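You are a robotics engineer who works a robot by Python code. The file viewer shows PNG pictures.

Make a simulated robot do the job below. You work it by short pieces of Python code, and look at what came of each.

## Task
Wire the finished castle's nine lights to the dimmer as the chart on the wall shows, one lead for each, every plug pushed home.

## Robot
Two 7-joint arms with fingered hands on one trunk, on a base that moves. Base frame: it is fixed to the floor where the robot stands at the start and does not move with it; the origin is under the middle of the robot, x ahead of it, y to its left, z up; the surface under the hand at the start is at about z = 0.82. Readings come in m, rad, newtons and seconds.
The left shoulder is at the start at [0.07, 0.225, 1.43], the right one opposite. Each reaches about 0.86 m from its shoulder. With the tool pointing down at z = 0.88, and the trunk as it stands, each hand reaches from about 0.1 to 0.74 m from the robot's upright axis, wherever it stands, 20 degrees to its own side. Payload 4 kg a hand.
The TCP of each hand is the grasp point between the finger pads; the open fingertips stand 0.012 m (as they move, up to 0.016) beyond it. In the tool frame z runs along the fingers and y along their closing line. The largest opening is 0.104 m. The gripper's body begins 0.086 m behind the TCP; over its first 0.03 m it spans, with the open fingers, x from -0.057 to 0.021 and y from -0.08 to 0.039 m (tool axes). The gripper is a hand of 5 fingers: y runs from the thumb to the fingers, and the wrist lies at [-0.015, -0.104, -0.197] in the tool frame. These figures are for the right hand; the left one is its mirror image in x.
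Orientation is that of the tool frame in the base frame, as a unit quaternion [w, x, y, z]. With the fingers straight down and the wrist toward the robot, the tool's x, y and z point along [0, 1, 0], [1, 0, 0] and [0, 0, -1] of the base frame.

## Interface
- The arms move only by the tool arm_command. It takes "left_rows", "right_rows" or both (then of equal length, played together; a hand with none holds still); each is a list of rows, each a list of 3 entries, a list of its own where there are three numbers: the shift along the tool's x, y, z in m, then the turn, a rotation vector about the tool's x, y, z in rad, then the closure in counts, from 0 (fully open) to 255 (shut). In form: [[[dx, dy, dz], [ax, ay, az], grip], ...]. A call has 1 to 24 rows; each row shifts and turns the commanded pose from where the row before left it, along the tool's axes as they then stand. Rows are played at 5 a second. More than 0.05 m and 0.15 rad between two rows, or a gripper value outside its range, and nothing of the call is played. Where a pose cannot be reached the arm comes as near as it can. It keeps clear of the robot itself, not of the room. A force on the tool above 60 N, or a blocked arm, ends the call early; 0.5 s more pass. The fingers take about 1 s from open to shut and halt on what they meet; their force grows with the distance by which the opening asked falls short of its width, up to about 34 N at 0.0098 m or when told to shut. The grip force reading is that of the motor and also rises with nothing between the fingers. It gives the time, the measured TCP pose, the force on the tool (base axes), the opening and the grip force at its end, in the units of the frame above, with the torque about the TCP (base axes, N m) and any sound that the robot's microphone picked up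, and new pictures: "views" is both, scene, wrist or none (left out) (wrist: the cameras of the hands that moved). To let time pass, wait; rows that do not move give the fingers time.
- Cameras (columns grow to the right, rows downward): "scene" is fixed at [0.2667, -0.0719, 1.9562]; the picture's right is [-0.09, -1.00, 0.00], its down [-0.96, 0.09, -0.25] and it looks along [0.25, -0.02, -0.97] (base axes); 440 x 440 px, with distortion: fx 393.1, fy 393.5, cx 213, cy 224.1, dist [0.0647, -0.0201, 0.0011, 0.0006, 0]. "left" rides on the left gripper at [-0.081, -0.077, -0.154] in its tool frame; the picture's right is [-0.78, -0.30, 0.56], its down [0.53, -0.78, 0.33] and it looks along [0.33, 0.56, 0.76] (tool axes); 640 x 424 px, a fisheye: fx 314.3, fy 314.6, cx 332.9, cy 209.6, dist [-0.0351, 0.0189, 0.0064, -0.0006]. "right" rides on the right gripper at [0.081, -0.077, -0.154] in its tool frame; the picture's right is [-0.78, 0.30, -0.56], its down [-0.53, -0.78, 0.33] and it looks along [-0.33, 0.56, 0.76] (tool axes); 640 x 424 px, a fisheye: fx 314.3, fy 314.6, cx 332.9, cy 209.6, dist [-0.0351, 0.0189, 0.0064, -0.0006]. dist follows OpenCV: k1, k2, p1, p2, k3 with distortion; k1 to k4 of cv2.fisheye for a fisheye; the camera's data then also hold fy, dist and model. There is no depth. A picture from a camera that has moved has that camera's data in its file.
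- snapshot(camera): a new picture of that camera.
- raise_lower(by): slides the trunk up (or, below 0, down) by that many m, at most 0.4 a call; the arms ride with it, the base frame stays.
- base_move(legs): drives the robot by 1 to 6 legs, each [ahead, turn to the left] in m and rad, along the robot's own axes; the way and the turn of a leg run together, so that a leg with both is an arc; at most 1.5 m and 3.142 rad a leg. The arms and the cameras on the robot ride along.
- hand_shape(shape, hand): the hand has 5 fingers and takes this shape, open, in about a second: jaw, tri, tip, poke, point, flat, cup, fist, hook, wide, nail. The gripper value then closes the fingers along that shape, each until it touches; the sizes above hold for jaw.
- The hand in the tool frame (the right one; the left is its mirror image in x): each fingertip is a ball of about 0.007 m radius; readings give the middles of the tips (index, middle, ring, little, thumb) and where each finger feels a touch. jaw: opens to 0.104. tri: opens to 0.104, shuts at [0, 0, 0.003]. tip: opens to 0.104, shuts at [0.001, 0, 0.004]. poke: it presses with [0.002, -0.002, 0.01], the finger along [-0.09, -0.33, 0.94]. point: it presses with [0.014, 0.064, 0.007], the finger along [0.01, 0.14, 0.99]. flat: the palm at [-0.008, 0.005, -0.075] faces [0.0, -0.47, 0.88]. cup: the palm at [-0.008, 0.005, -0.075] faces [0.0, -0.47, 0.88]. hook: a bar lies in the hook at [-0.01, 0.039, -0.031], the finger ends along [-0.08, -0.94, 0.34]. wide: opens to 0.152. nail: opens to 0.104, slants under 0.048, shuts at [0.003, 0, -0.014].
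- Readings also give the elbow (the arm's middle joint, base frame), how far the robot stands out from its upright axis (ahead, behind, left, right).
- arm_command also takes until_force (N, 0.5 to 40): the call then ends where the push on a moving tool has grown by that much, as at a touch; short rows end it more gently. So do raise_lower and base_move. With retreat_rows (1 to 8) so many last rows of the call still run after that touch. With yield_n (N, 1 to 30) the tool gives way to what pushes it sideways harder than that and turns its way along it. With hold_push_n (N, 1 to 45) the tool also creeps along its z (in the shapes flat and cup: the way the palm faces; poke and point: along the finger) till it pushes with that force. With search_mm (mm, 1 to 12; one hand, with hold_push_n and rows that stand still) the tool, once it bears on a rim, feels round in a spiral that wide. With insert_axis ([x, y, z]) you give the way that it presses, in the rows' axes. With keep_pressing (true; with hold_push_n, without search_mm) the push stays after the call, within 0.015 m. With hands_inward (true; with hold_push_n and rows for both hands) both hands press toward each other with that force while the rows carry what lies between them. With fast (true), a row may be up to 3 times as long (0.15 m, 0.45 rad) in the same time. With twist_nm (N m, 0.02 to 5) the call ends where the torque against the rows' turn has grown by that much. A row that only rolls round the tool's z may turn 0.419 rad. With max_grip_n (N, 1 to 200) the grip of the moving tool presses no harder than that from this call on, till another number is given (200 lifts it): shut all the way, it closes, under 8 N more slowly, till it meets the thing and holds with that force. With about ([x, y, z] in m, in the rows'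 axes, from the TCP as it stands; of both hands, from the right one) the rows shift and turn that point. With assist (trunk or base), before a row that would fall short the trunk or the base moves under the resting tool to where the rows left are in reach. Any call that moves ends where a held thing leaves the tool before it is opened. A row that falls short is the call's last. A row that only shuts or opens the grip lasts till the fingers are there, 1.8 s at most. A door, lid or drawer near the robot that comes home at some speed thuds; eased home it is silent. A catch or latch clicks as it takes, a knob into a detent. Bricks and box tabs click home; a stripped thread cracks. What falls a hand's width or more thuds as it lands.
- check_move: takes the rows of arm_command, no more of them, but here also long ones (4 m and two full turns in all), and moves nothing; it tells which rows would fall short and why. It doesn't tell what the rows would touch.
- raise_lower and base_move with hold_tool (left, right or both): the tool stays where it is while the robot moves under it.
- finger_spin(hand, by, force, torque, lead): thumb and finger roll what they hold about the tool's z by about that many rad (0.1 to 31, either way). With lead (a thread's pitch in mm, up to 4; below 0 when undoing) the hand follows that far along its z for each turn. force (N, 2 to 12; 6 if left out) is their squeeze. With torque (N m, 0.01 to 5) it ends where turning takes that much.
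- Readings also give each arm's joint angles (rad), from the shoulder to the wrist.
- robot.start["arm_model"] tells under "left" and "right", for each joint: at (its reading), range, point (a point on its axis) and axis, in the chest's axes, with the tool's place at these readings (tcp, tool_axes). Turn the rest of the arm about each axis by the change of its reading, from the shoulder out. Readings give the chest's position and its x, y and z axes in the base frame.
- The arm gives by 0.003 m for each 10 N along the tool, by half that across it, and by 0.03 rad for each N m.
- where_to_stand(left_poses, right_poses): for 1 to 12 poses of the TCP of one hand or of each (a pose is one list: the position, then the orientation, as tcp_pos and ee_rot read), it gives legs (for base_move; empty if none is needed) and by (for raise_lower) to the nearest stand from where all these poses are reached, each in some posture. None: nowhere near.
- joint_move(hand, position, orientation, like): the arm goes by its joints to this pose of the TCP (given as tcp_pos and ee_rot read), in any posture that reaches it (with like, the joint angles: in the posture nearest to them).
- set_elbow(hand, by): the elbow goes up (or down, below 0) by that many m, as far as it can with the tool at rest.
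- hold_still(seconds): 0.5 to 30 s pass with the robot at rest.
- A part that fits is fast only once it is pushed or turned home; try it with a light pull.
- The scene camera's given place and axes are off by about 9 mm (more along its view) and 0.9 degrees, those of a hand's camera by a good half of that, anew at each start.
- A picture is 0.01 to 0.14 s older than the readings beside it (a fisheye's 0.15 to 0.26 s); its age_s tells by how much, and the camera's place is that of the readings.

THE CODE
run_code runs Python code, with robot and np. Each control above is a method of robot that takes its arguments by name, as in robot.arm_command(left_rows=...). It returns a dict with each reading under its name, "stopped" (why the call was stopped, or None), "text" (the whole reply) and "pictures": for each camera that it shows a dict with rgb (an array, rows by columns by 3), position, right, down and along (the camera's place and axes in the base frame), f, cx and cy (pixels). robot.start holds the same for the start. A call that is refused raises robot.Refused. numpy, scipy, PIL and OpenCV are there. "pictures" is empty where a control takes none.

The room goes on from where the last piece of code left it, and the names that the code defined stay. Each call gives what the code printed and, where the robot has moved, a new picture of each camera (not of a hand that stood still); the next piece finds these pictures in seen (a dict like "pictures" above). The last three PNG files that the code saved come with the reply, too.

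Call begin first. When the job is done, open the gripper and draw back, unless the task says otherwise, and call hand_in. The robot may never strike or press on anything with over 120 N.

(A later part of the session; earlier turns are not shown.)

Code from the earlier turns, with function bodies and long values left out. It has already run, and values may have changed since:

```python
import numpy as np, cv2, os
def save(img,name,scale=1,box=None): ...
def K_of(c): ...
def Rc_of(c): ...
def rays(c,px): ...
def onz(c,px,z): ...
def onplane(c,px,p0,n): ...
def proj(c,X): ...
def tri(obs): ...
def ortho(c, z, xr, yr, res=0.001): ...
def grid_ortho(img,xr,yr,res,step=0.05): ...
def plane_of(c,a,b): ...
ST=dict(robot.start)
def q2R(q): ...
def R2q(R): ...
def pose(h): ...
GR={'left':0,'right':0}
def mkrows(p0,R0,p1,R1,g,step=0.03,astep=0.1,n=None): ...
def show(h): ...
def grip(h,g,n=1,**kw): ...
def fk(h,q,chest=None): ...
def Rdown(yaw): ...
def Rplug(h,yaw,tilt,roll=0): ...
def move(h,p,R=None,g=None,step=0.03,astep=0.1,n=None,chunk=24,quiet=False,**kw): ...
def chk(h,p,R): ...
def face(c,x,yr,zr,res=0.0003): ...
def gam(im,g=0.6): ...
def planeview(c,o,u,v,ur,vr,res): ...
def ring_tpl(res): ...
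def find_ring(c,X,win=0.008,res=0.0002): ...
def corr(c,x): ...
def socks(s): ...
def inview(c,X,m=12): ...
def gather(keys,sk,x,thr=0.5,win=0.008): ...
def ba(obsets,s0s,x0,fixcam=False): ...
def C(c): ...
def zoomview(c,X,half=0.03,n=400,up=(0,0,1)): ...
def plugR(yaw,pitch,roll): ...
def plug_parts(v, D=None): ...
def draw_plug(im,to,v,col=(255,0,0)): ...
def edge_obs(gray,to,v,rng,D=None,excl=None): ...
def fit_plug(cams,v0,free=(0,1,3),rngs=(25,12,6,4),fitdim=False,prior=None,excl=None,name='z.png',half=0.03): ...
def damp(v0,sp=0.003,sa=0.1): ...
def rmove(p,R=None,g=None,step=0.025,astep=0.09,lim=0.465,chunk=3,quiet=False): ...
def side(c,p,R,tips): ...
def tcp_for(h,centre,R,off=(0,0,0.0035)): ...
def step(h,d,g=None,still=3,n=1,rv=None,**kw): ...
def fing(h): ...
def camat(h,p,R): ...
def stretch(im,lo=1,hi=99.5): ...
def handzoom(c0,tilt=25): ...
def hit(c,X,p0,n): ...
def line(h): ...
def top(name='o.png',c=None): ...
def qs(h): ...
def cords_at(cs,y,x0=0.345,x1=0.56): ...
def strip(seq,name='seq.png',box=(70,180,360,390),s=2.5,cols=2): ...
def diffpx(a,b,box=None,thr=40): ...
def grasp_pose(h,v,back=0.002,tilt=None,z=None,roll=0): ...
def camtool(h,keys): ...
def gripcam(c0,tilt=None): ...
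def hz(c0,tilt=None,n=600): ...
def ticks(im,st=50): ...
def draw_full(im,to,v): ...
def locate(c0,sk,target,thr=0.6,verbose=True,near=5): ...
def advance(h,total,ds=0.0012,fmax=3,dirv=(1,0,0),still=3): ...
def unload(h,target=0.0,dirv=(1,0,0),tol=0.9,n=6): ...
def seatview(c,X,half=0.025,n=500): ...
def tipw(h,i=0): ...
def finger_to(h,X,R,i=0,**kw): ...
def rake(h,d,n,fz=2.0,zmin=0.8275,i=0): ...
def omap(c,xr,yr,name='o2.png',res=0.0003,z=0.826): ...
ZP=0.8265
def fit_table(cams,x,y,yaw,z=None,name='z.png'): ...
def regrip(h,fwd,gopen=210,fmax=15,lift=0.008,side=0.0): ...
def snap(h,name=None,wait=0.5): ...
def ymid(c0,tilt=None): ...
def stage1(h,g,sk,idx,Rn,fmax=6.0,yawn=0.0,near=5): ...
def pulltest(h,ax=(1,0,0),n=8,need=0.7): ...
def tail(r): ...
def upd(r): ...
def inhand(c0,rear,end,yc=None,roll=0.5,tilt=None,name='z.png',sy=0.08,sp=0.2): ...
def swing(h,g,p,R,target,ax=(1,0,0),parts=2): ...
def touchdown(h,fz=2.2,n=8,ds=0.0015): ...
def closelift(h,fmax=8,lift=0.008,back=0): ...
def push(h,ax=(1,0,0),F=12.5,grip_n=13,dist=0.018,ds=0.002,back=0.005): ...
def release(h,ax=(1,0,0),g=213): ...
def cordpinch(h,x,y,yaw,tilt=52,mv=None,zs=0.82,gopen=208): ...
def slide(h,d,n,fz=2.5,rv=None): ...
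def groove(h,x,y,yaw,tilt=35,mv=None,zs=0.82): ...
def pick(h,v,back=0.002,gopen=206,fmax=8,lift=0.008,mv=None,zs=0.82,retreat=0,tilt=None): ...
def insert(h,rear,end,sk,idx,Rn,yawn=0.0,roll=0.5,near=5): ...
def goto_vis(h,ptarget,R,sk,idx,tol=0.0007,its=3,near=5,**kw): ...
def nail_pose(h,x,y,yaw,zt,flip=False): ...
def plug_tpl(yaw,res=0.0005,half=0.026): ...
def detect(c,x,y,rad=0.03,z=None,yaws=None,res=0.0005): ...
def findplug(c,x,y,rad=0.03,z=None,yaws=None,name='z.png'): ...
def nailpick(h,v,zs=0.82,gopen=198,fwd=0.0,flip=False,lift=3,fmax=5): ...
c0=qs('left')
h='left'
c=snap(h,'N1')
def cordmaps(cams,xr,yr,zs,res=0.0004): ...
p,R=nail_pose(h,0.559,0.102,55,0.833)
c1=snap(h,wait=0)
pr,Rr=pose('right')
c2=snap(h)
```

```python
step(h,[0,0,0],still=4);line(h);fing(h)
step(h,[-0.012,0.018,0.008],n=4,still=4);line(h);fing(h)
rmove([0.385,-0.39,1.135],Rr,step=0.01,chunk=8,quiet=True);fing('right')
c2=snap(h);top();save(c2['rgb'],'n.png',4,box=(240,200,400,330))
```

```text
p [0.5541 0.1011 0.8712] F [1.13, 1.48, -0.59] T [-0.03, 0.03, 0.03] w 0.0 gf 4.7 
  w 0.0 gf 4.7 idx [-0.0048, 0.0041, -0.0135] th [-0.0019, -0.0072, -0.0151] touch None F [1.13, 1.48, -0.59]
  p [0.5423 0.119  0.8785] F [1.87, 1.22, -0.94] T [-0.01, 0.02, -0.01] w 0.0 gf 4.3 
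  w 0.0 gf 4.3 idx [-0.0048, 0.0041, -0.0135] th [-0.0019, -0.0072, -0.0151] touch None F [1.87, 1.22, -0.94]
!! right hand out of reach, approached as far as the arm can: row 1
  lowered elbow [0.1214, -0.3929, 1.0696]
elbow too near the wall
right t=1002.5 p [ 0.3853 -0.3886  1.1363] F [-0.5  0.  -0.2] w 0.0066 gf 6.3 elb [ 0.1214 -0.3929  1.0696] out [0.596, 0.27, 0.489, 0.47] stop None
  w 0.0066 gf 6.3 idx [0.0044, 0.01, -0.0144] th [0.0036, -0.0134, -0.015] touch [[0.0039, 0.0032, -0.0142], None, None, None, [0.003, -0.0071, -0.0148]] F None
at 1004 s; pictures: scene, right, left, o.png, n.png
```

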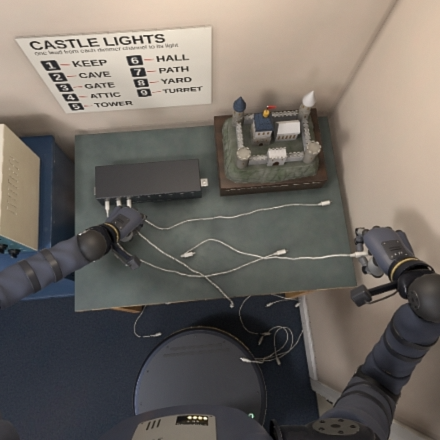

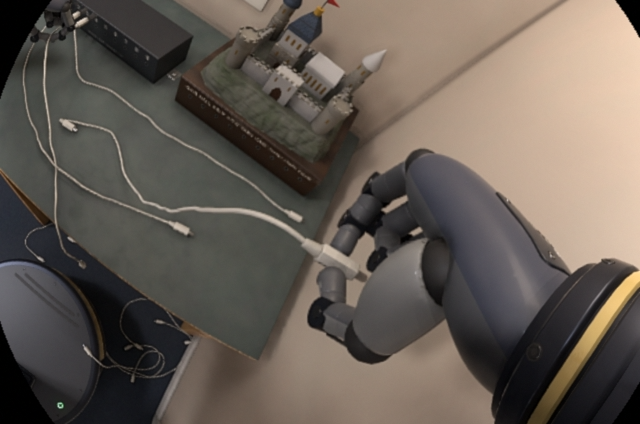

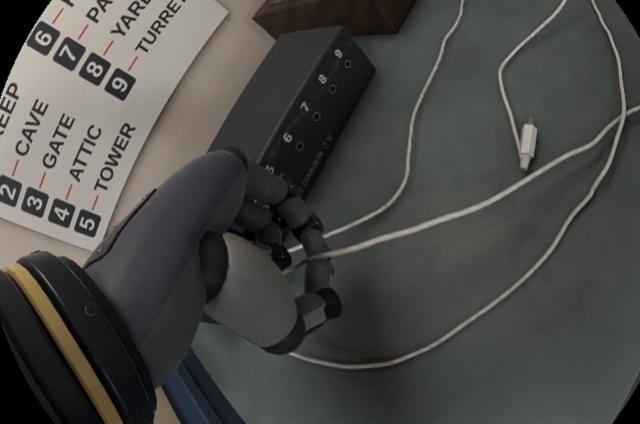

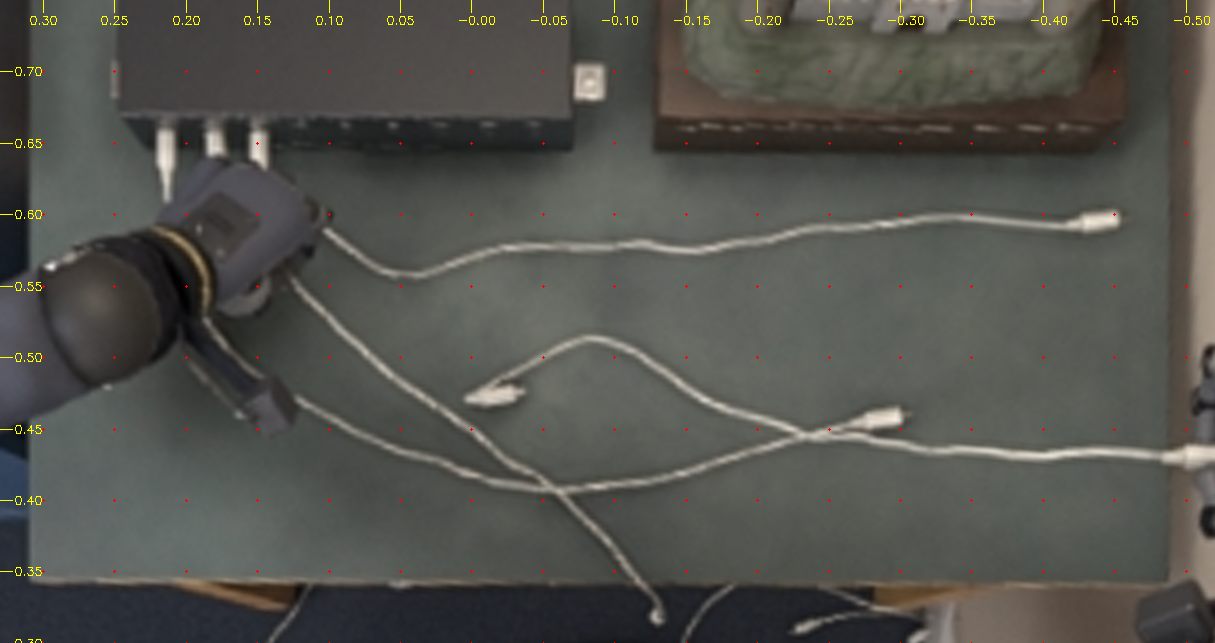

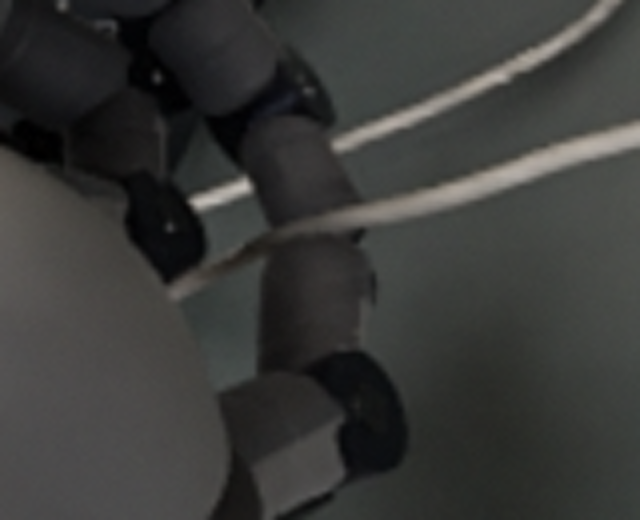

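```python
h='left'
move(h,[0.556,0.115,0.83],step=0.008,until_force=4)
grip(h,205,2)
move(h,[0.556,0.115,0.885],step=0.01)
p,R=nail_pose(h,0.475,-0.018,-85,0.875,flip=True)
print(chk(h,p,R))
move(h,p+[0,0,0.01],R,step=0.025,astep=0.1,g=198)
c=snap(h,'N1');v=findplug(c,0.475,-0.018)
omap(c,(0.42,0.54),(-0.10,0.06),res=0.00025);
```

```text
left t=1009.3 p [0.5546 0.1138 0.8302] F [-0.1  0.3 -0.4] w 0.0 gf 4.1 elb [0.3051 0.3916 1.189 ] out [0.609, 0.27, 0.462, 0.471] stop None
left t=1012.6 p [0.5565 0.1173 0.8856] F [0.3 0.4 0. ] w 0.0212 gf 0.1 elb [0.3119 0.407  1.22  ] out [0.611, 0.27, 0.481, 0.471] stop None
every row is in reach
left fingertips at the last pose, as now bent (base frame): [[0.495, -0.018, 0.874], [0.472, -0.008, 0.907], [0.467, 0.007, 0.915], [0.464, 0.018, 0.922], [0.459, -0.022, 0.875]]
left t=1015.1 p [ 0.4775 -0.0182  0.8695] F [ 0.5 -0.5  0.2] w 0.0229 gf 0.0 elb [0.2986 0.2852 1.1214] out [0.539, 0.27, 0.343, 0.471] stop None
  match 0.82 at 0.4715 -0.0170 90
plug [ 0.4714 -0.0179  0.8265] [93.1  0.   0. ] n [45] med 0.87
at 1016 s; pictures: scene, left, z.png, o2.png
```

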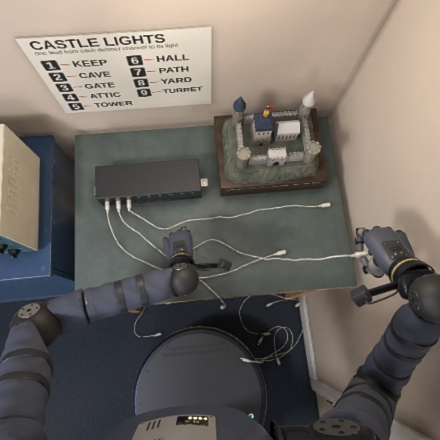

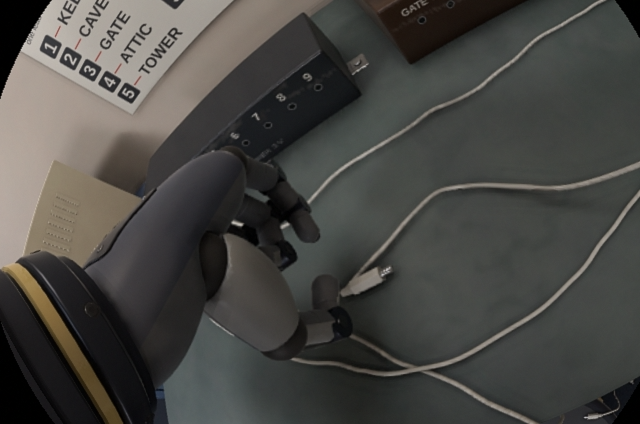

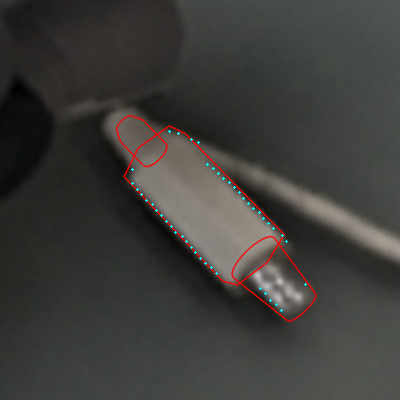

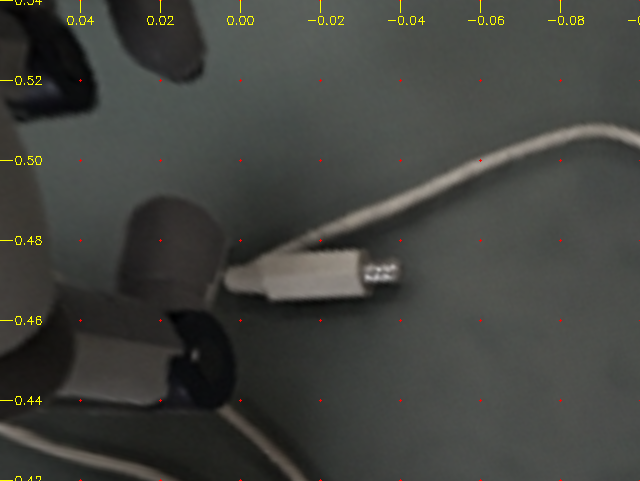

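```python
print(robot.start['arm_model']['left'] if False else [ (j['range']) for j in robot.start['arm_model']['left']['joints']] if 'joints' in robot.start['arm_model']['left'] else robot.start['arm_model']['left'])
print(ST['left_joint angles'])
def chkpath(h,poses,n=4):
    p0,R0=pose(h);rows=[]
    for p,R in poses:
        rows+=mkrows(p0,R0,np.array(p,float),R,GR[h],n=n);p0,R0=np.array(p,float),R
    return robot.check_move(**{h+'_rows':rows})['text']
print(chkpath(h,[nail_pose(h,0.4714,-0.02,y,0.875) for y in (30,-30,-60,-87)]+[nail_pose(h,0.4714,-0.02,-87,0.827)]))
print(chkpath(h,[nail_pose(h,0.4714,-0.02,y,0.875) for y in (120,150,180)]))
```

```text
{'at': [0.47298, 0.30945, -0.50178, 1.85738, 0.18151, -1.55317, 0.55362], 'range': [[-1.15192, 2.96706], [-0.40143, 2.56563], [-2.56563, 2.56563], [0.03491, 2.51327], [-2.86234, 2.86234], [-2.00713, 2.00713], [-3.00197, 3.00197]], 'point': [[0.0698, 0.1551, 0.0001], [0.0698, 0.2251, 0.0001], [0.1127, 0.2553, -0.0839], [0.23, 0.3164, -0.2743], [0.3115, 0.2676, -0.2397], [0.457, 0.1568, -0.1348], [0.4901, 0.1568, -0.1787]], 'axis': [[0.0, -1.0, 0.0001], [0.8901, 0.0, 0.4558], [-0.4341, -0.3045, 0.8478], [-0.3065, -0.8351, -0.4569], [-0.6899, 0.5256, -0.4978], [-0.4198, -0.8507, -0.3163], [-0.6018, 0.0, 0.7986]], 'slides': [False, False, False, False, False, False, False], 'tcp': [0.5614, 0.1418, -0.332], 'tool_axes': [[-0.0001, 1.0, -0.0001], [1.0, 0.0001, 0.0], [0.0, -0.0001, -1.0]]}
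[0.775, 0.241, -1.518, 1.583, 0.147, -1.41, 1.564]
left hand would fall short: row 17, 18, 19, 20 (row 17: the arm is stretched; short by 0.006 m and 0.0 rad; the last pose is in reach with the trunk moved by -0.05 m; with assist the robot looks for a place from which the rows are in reach)
left fingertips at the last pose, as now bent (base frame): [[0.451, -0.02, 0.826], [0.475, -0.031, 0.86], [0.478, -0.047, 0.868], [0.481, -0.058, 0.875], [0.489, -0.018, 0.828]]
every row is in reach
left fingertips at the last pose, as now bent (base frame): [[0.471, 0.0, 0.875], [0.459, -0.023, 0.908], [0.443, -0.026, 0.915], [0.432, -0.028, 0.922], [0.471, -0.038, 0.876]]
at 1020 s; pictures: scene
```

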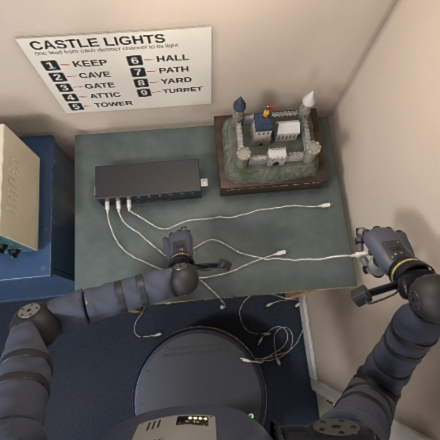

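```python
v=np.array([0.4714,-0.0185,ZP,np.radians(-87),0,0])
ok=nailpick(h,v,gopen=186,fwd=0.002,flip=True,lift=5,fmax=6);print(ok)
```

```text
p [ 0.4729 -0.018   0.8136] F [1.13, 0.12, 2.53] T [0.02, -0.03, 0.01] w 0.0282 gf 0.1 
  tips [ 0.4942 -0.0191  0.8275] [ 0.4513 -0.0209  0.8286] [[-0.0058, 0.0174, -0.0067], None, None, None, None]
  p [ 0.4716 -0.0194  0.8139] F [0.73, 0.2, 3.61] T [-0.03, -0.01, -0.04] w 0.0048 gf 6.3 
  w 0.0048 gf 6.3 idx [-0.0034, 0.0072, -0.0126] th [-0.0034, -0.0139, -0.0144] touch [[-0.0041, 0.0017, -0.012], None, None, None, [-0.003, -0.0091, -0.014]] F [0.73, 0.2, 3.61]
  p [ 0.4713 -0.0171  0.8533] F [-0.45, 0.23, -0.04] T [0.0, -0.01, 0.0] w 0.0027 gf 6.2 
  w 0.0027 gf 6.2 idx [-0.0047, 0.007, -0.011] th [-0.0016, -0.014, -0.0144] touch [[-0.0028, 0.0035, -0.0115], None, None, None, [-0.0021, -0.0088, -0.0129]] F [-0.45, 0.23, -0.04]
False
at 1032 s; pictures: scene, left, n.png
```

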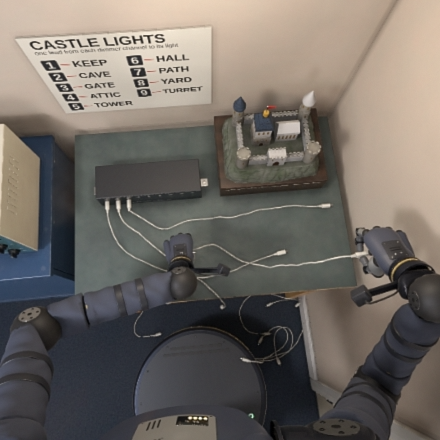

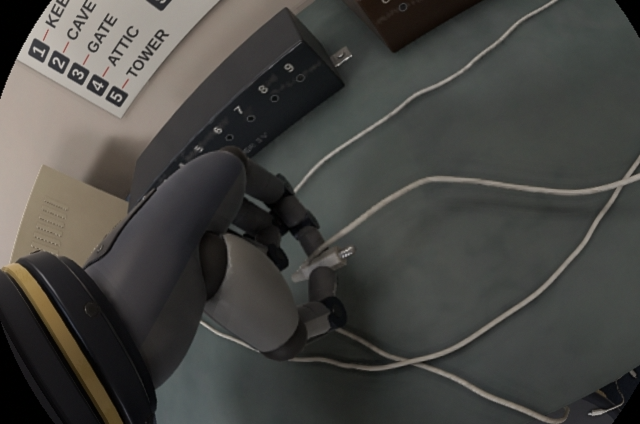

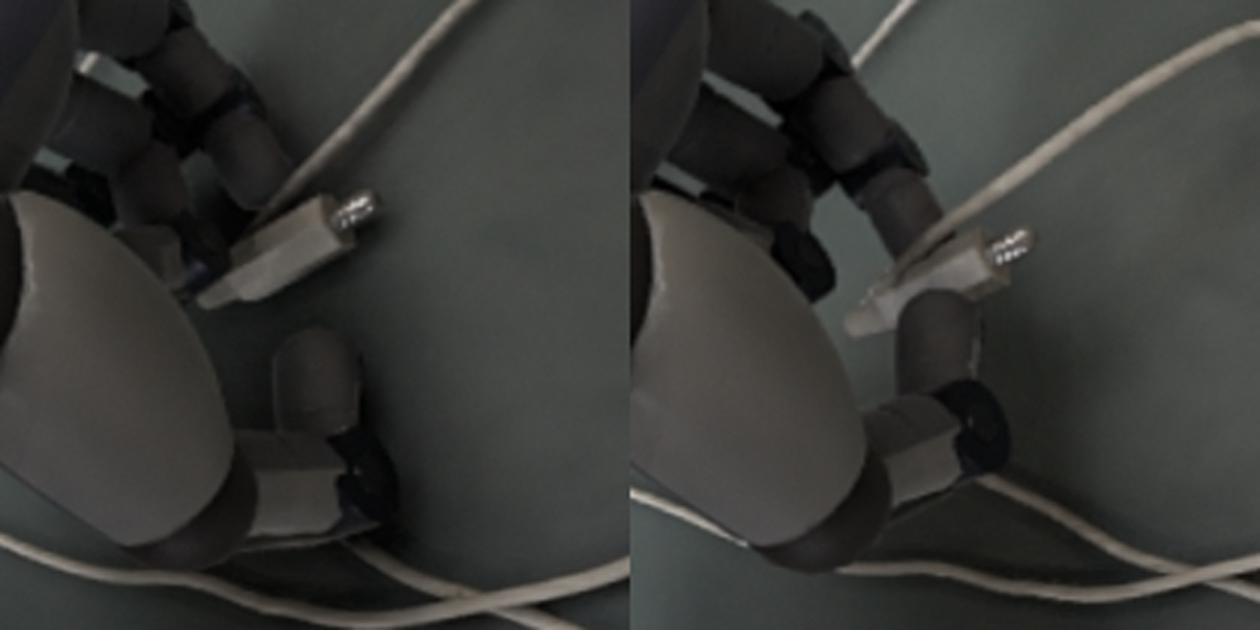

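```python
def nail_place(h,x,y,yaw,zs=0.82,gopen=200,up=0.04,zh=0.03):
    p,R=nail_pose(h,x,y,yaw,zs+zh)
    move(h,p,R,step=0.02,astep=0.12,quiet=True)
    p,R=nail_pose(h,x,y,yaw,zs+0.002)
    move(h,p,R,step=0.004,until_force=2.0,quiet=True);show(h)
    grip(h,gopen,2)
    c=snap(h,'pl',wait=0)
    move(h,pose(h)[0]+[0,0,up],step=0.008,quiet=True)
    return c
p,R=nail_pose(h,0.495,0.0,30,0.86);move(h,p,R,step=0.02,astep=0.1)
c0=snap(h,wait=0)
c1=nail_place(h,0.505,0.0,-30,gopen=185)
c=snap(h,'N1')
save(np.hstack([k['rgb'][130:380,200:480] for k in (c0,c1,c)]),'n.png',2)
top();
```

```text
left t=1037.5 p [0.4995 0.0011 0.8451] F [ 0.7  0.2 -0.4] w 0.0026 gf 6.1 elb [0.3571 0.3308 1.224 ] out [0.564, 0.27, 0.406, 0.471] stop None
left t=1042.7 p [ 0.5058 -0.0017  0.816 ] F [0.8 0.8 1.1] w 0.0023 gf 6.2 elb [0.3468 0.2255 1.1739] out [0.624, 0.27, 0.308, 0.47] stop stopped in row 7 (left hand): the force on the tool changed by as much as was asked; the commanded pose now lies on the row's line, as far along as the tool got
at 1048 s; pictures: scene, left, n.png, o.png
```

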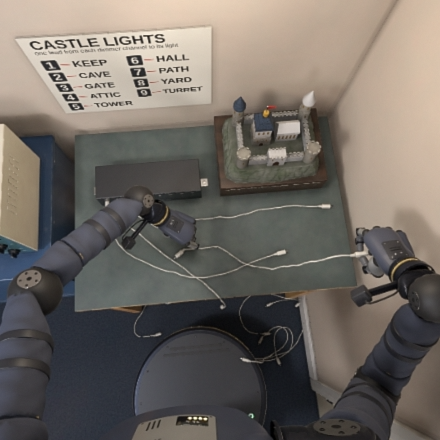

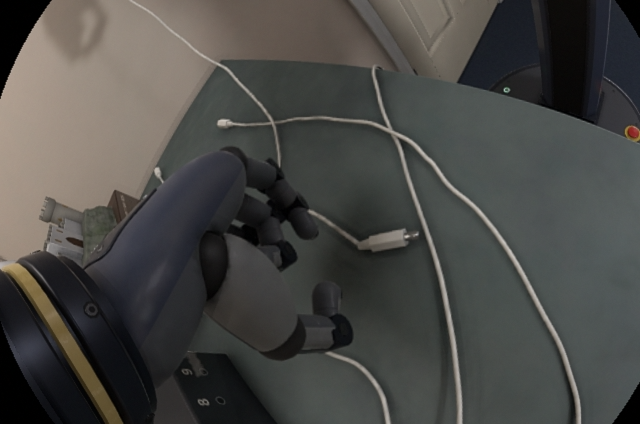

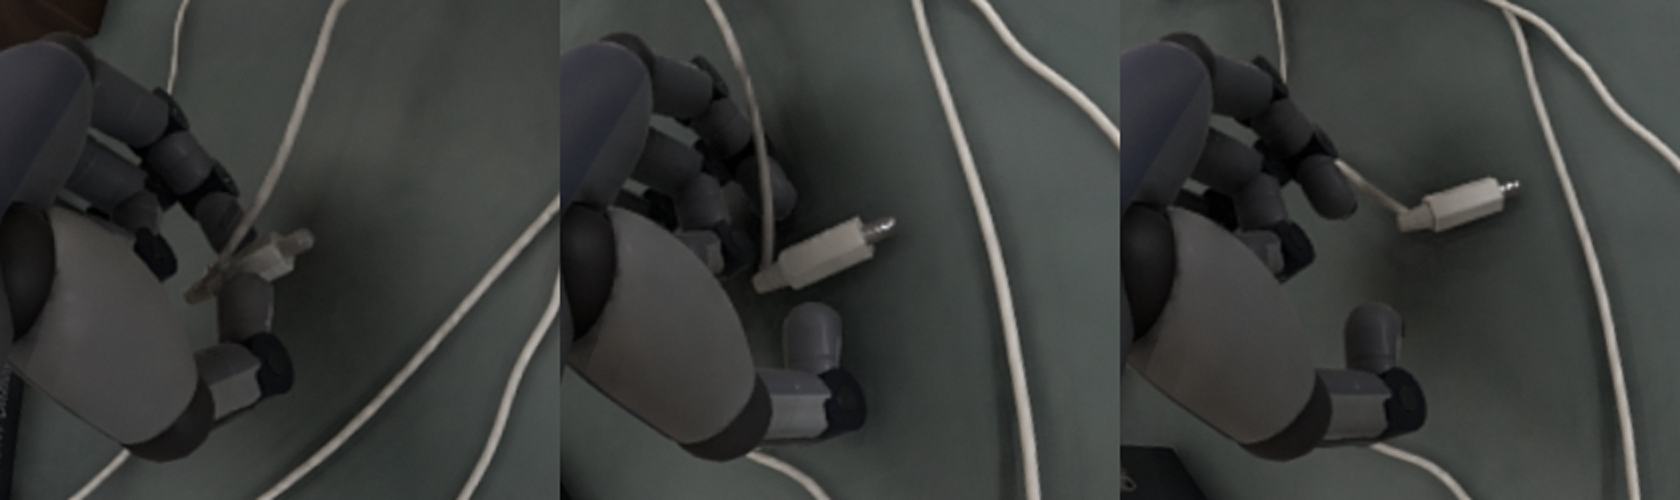

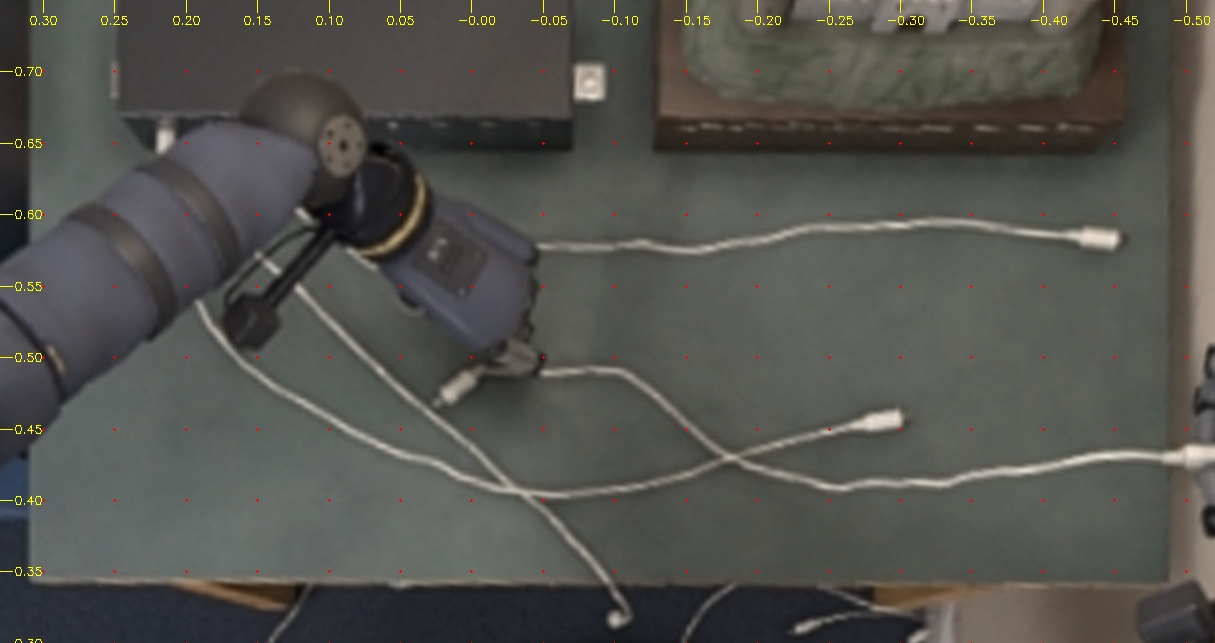

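```python
def turn_to(h,p,yaw,via=None,**kw):
    """upright hand; goes by way of the headings in via so that it turns the right way round"""
    p0,R0=pose(h);ys=list(via or [])+[yaw]
    for i,y in enumerate(ys):
        R=Rplug(h,y,0);move(h,p0+(np.array(p)-p0)*(i+1)/len(ys),R,step=0.03,astep=0.14,quiet=True,**kw)
        if ST['stopped'] or ST['short']: break
    show(h)
p,R=nail_pose(h,0.48,0.01,135,0.875);turn_to(h,p,135,via=[50],g=198)
c=snap(h,'N1');v=findplug(c,0.48,0.01,yaws=range(60,200,6))
if findplug.score>0.75:
    ok=nailpick(h,v,gopen=198,fwd=-0.001,lift=3,fmax=6);print(ok)
```

```text
left t=1056.2 p [0.4771 0.0118 0.8595] F [-1.1  0.5 -0.7] w 0.0238 gf 0.0 elb [0.2631 0.2289 1.0853] out [0.529, 0.27, 0.308, 0.471] stop None
  match 0.84 at 0.4850 0.0130 114
plug [0.4857 0.0098 0.8265] [117.7   0.    0. ] n [53] med 1.02
  p [0.4868 0.0119 0.8151] F [0.12, -0.02, 2.96] T [0.03, -0.06, 0.02] w 0.0229 gf 0.1 
  tips [0.5047 0.0188 0.8289] [0.4707 0.001  0.8291] [[-0.0063, 0.0152, -0.0072], None, None, None, None]
  p [0.4856 0.0111 0.8129] F [0.2, -0.04, 1.45] T [-0.02, -0.01, 0.04] w 0.0071 gf 4.2 
  w 0.0071 gf 4.2 idx [-0.0037, 0.0087, -0.015] th [-0.0031, -0.0125, -0.0164] touch [[-0.0041, 0.0051, -0.0127], None, None, None, [-0.0035, -0.006, -0.0148]] F [0.2, -0.04, 1.45]
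  p [0.4856 0.0122 0.8347] F [-0.21, 0.22, -0.11] T [0.01, 0.03, -0.01] w 0.0057 gf 2.9 
  w 0.0057 gf 2.9 idx [-0.0046, 0.0087, -0.014] th [-0.0032, -0.0125, -0.0154] touch [[-0.0044, 0.0042, -0.0131], None, None, None, [-0.0051, -0.0062, -0.0139]] F [-0.21, 0.22, -0.11]
True
at 1067 s; pictures: scene, left, z.png, n.png
```

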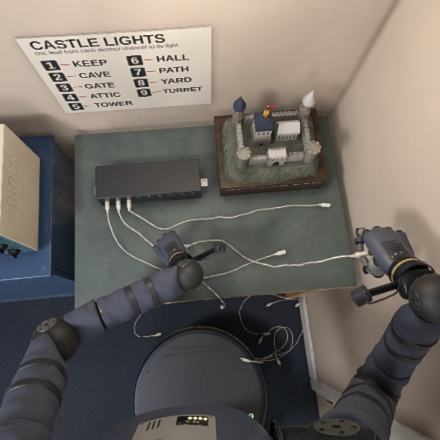

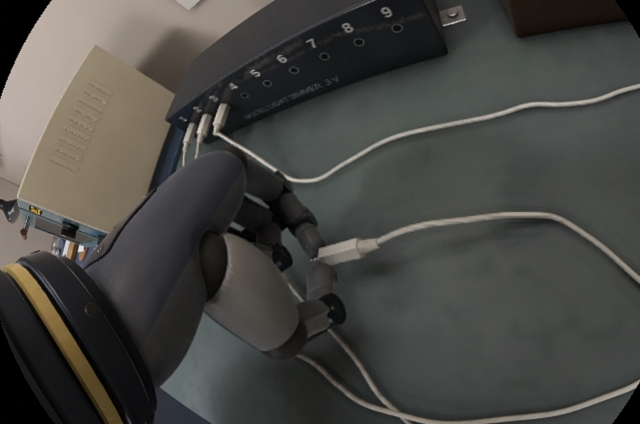

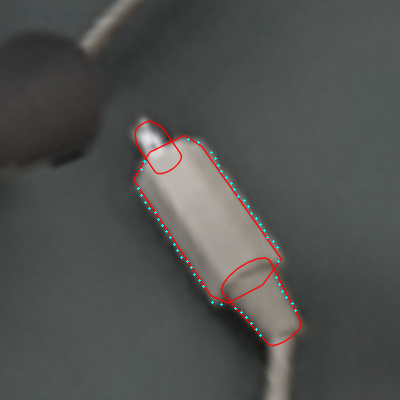

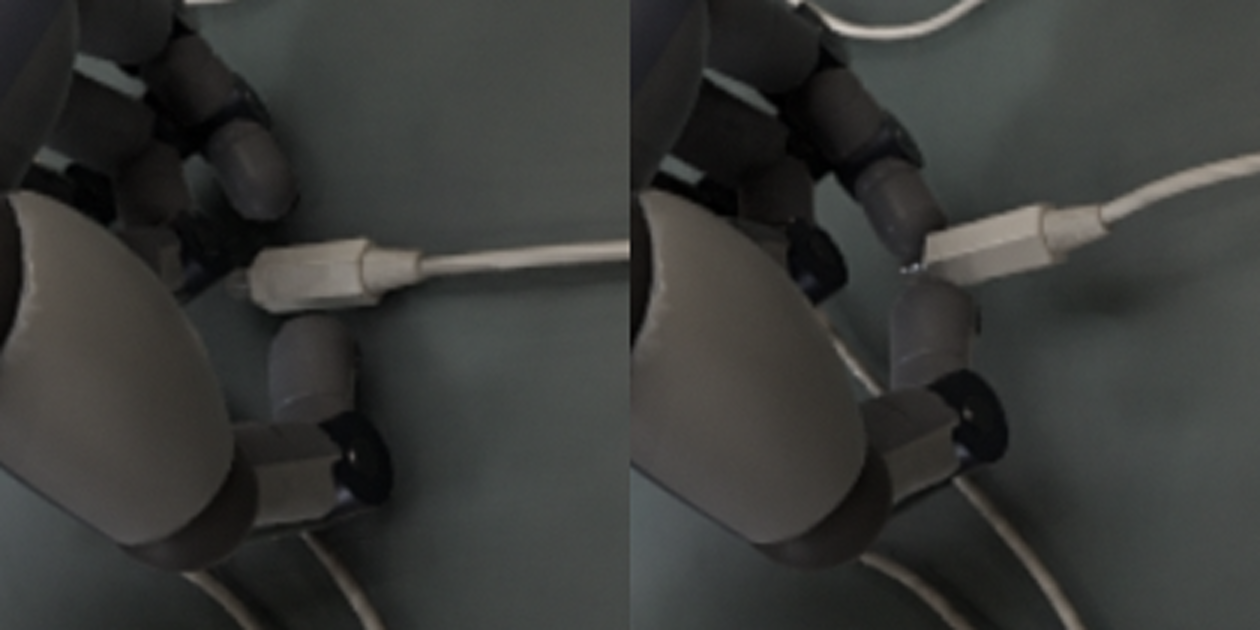

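```python
rmove([0.46,-0.37,1.05],Rplug('right',-86,0),step=0.015,chunk=4,quiet=True)
p,R=nail_pose(h,0.52,0.015,15,0.838)
move(h,p,R,step=0.01,astep=0.1);fing(h)
c1=snap(h,wait=0)
p,R=nail_pose('right',0.53,-0.33,-30,0.89)
print(chk('right',p,R))
save(c1['rgb'][130:380,200:480],'n.png',3)
top();
```

```text
lowered elbow [0.1345, -0.3346, 1.0486]
right t=1073.7 p [ 0.4623 -0.3695  1.0494] F [ 0.3  1.  -0.1] w 0.0067 gf 7.4 elb [ 0.1292 -0.3364  1.0447] out [0.538, 0.27, 0.326, 0.436] stop None
left t=1077.8 p [0.5177 0.0139 0.8246] F [-0.5 -0.3  0.1] w 0.0 gf 3.9 elb [0.3697 0.304  1.2378] out [0.584, 0.27, 0.387, 0.435] stop stopped in row 17 (left hand): the held thing left the tool; the commanded pose is now the measured one
  w 0.0 gf 3.9 idx [-0.0041, 0.0049, -0.0129] th [-0.0028, -0.0074, -0.0145] touch None F None
every row is in reach
right fingertips at the last pose, as now bent (base frame): [[0.533, -0.321, 0.889], [0.539, -0.337, 0.934], [0.552, -0.348, 0.94], [0.561, -0.355, 0.945], [0.523, -0.341, 0.89]]
at 1079 s; pictures: scene, right, left, n.png, o.png
```

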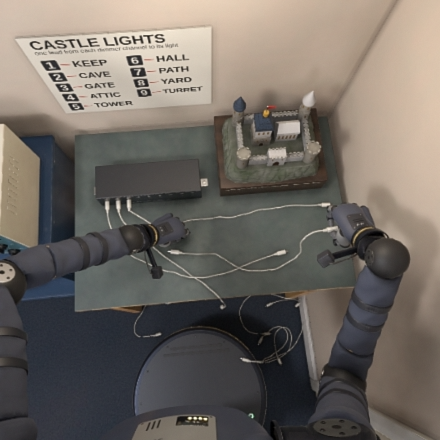

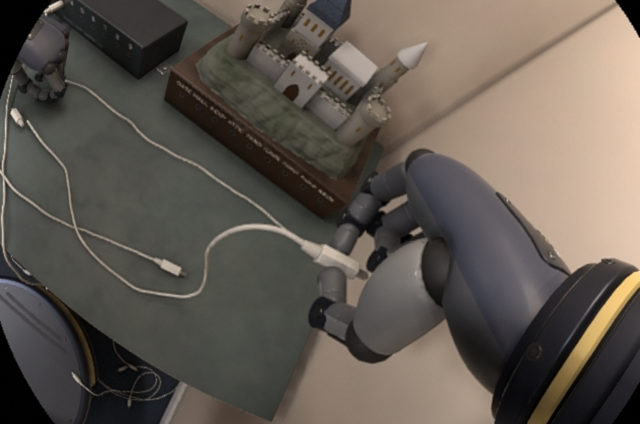

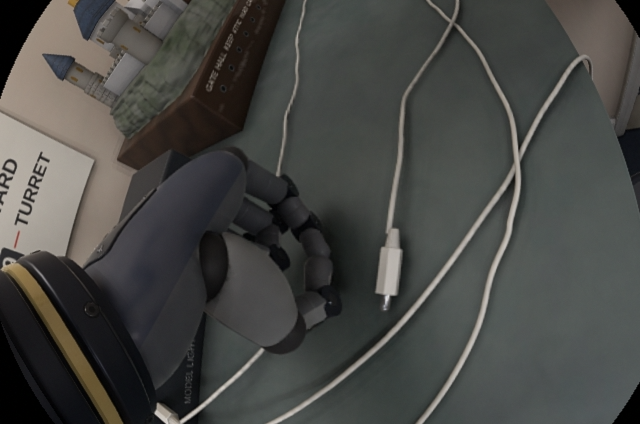

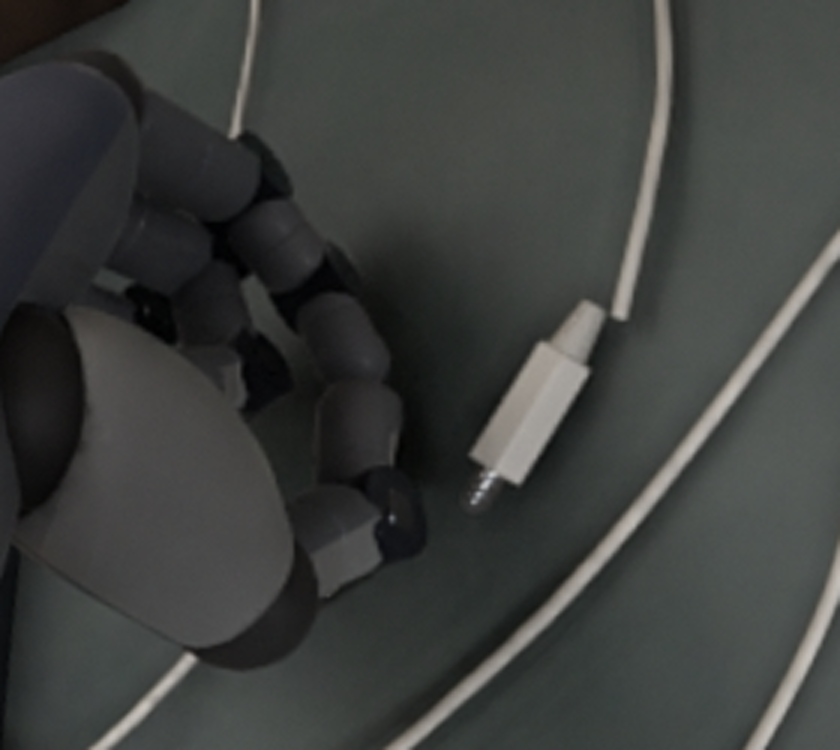

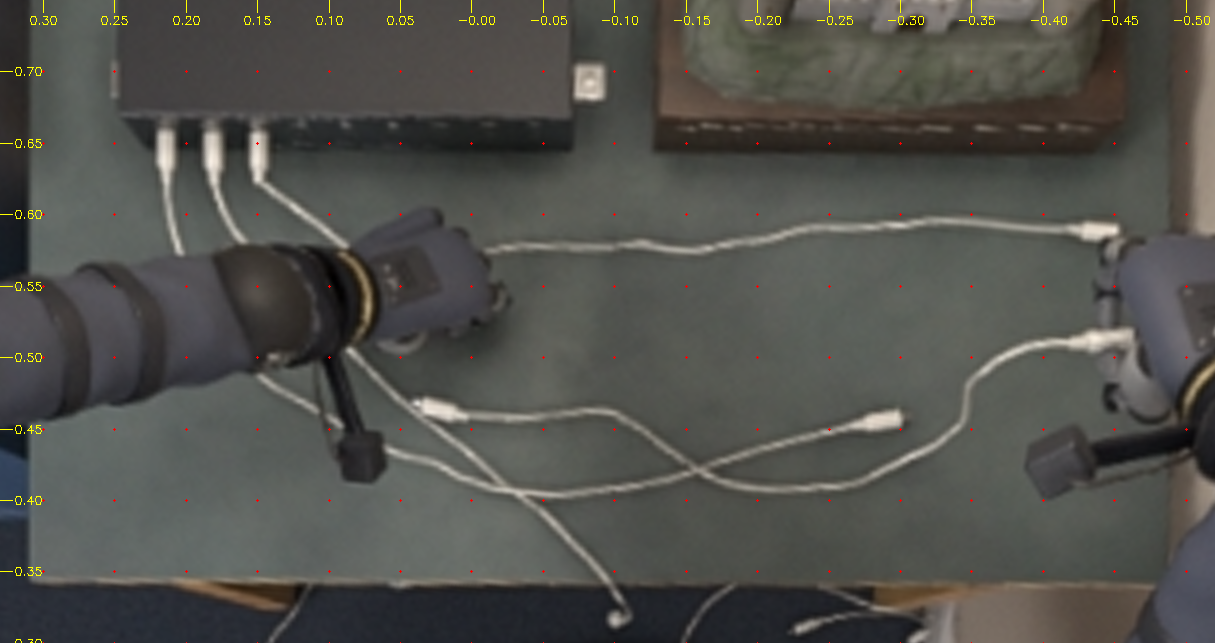

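```python
move(h,pose(h)[0]+[0,0,0.03],g=198,quiet=True)
p,R=nail_pose(h,0.468,0.02,75,0.87);move(h,p,R,step=0.02,astep=0.14)
def watch(h,x,y,n=6,dt=1.0,tol=0.0012,yaws=None,z=None,rad=0.035):
    last=None
    for i in range(n):
        c=snap(h,'N1',wait=dt if i else 0.5);d=detect(c,x,y,rad,z,yaws);print('  t %.0f match %.2f %.4f %.4f %d'%((ST['clock'],)+d))
        x,y=d[1:3]
        if last is not None and np.hypot(d[1]-last[1],d[2]-last[2])<tol and abs(d[3]-last[3])<=6: return c,d,True
        last=d
    return c,d,False
c,d,still=watch(h,0.465,0.02,n=8,yaws=range(0,180,6))
v=fit_table([c],*d[1:]);print(still)
```

```text
left t=1084.8 p [0.4691 0.0217 0.8574] F [-0.1  0.4  0.3] w 0.0228 gf 0.0 elb [0.285  0.3514 1.1347] out [0.528, 0.27, 0.413, 0.436] stop None
  t 1086 match 0.87 0.4520 0.0220 90
  t 1087 match 0.87 0.4520 0.0220 90
plug [0.4522 0.0221 0.8265] [86.7  0.   0. ] n [56] med 0.36
True
at 1088 s; pictures: scene, left, z.png
```

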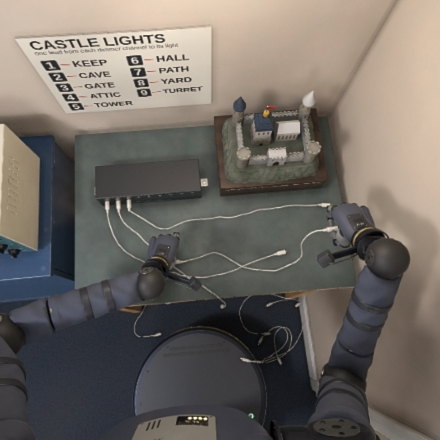

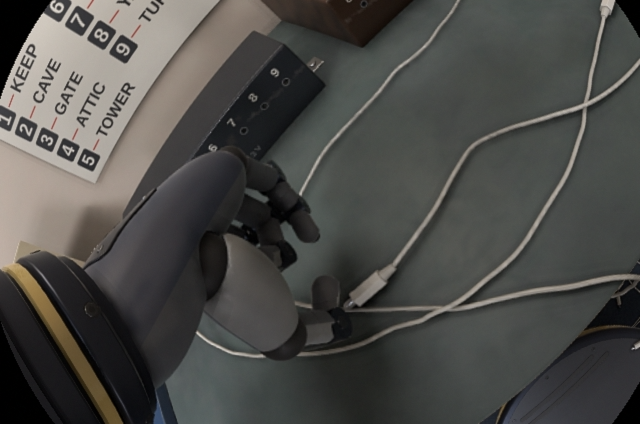

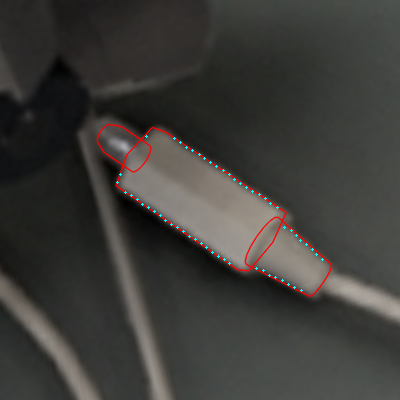

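```python
Rr=Rplug('right',-86,0)
rmove([0.47,-0.38,1.125],Rr,step=0.012,chunk=8,quiet=True)
rmove([0.47,-0.36,1.09],Rr,step=0.012,chunk=8,quiet=True)
c,d,still=watch(h,0.46,0.0,n=8,yaws=range(0,180,6),rad=0.045)
v=fit_table([c],*d[1:]);print(still)
```

```text
!! right hand out of reach, approached as far as the arm can: row 1
  lowered elbow [0.1885, -0.361, 1.073]
right t=1093.4 p [ 0.4686 -0.3806  1.1255] F [ 0.1 -0.9 -0.2] w 0.0068 gf 7.1 elb [ 0.1885 -0.361   1.073 ] out [0.528, 0.27, 0.413, 0.444] stop None
right t=1094.9 p [ 0.4699 -0.3598  1.0905] F [-0.4 -0.1  0. ] w 0.0063 gf 6.8 elb [ 0.1546 -0.3556  1.0611] out [0.528, 0.27, 0.413, 0.43] stop None
  t 1096 match 0.90 0.4410 0.0195 90
  t 1098 match 0.88 0.4395 0.0190 90
  t 1099 match 0.88 0.4385 0.0190 96
plug [0.4384 0.0189 0.8265] [94.3  0.   0. ] n [57] med 0.33
True
at 1100 s; pictures: scene, right, z.png
```

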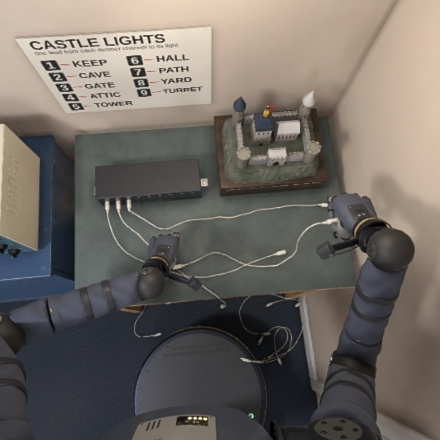

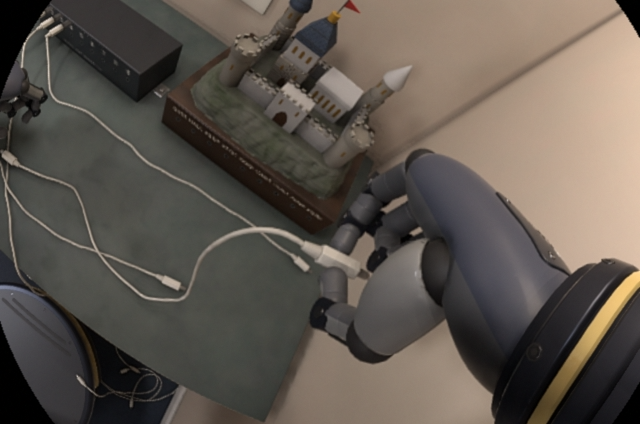

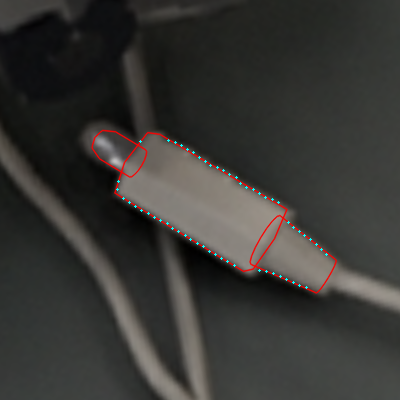

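```python
def nailpick(h,v,zs=0.82,gopen=198,fwd=0.0,flip=False,lift=3,fmax=6,recheck=True):
    def where(v): return np.degrees(v[3]),v[:2]+fwd*np.array([np.cos(v[3]),np.sin(v[3])])
    yaw,(x,y)=where(v)
    p,R=nail_pose(h,x,y,yaw,zs+0.024,flip)
    move(h,p,R,g=gopen,step=0.015,quiet=True)
    if ST['short'] or ST['stopped']: show(h);return False
    if recheck:
        c=snap(h,'N1');d=detect(c,v[0],v[1],0.012,zs+0.0065,yaws=range(int(yaw)-18,int(yaw)+19,3));print('  recheck',np.round(d,4))
        if d[0]>0.72: v=np.array([d[1],d[2],v[2],np.radians(d[3])]);yaw,(x,y)=where(v)
        p,R=nail_pose(h,x,y,yaw,zs+0.018,flip);move(h,p,R,step=0.01,quiet=True)
    p,R=nail_pose(h,x,y,yaw,zs+0.001,flip)
    move(h,p,R,step=0.003,until_force=2.5,quiet=True)
    print('  tips',tipw(h,0),tipw(h,4),ST.get(h+'_touch'),ST[h+'_wrist_force'])
    c=snap(h,'pre',wait=0)
    GR[h]=255
    upd(robot.arm_command(**{h+'_rows':[[[0,0,0],[0,0,0],255]]*4},max_grip_n=fmax,hold_push_n=3));line(h)
    step(h,[0,0,0.008*lift],n=lift,still=3);line(h);fing(h)
    c2=snap(h,'held',wait=0)
    save(np.hstack([c['rgb'][170:380,220:430],c2['rgb'][170:380,220:430]]),'n.png',3)
    t=ST.get(h+'_touch')
    return bool(t and t[0] is not None and t[4] is not None and np.linalg.norm(np.array(ST[h+'_fingertips'][0])-ST[h+'_fingertips'][4])>0.018)
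print(nailpick(h,v,fwd=-0.001))
```

```text
recheck [ 0.8093  0.4389  0.0179 94.    ]
  tips [0.459  0.0174 0.8285] [0.4215 0.0147 0.8299] None [0.6, -0.2, 1.8]
  p [0.4401 0.0186 0.8144] F [-0.66, -0.61, 2.9] T [-0.03, 0.0, 0.0] w 0.0038 gf 6.3 
  p [0.4396 0.0195 0.8372] F [-0.04, 0.06, 0.48] T [0.0, -0.01, 0.02] w 0.0033 gf 6.5 
  w 0.0033 gf 6.5 idx [-0.0039, 0.0072, -0.0128] th [-0.0019, -0.0125, -0.0148] touch [[-0.003, 0.0037, -0.0123], None, None, None, [-0.0016, -0.0083, -0.014]] F [-0.04, 0.06, 0.48]
True
at 1113 s; pictures: scene, left, n.png
```

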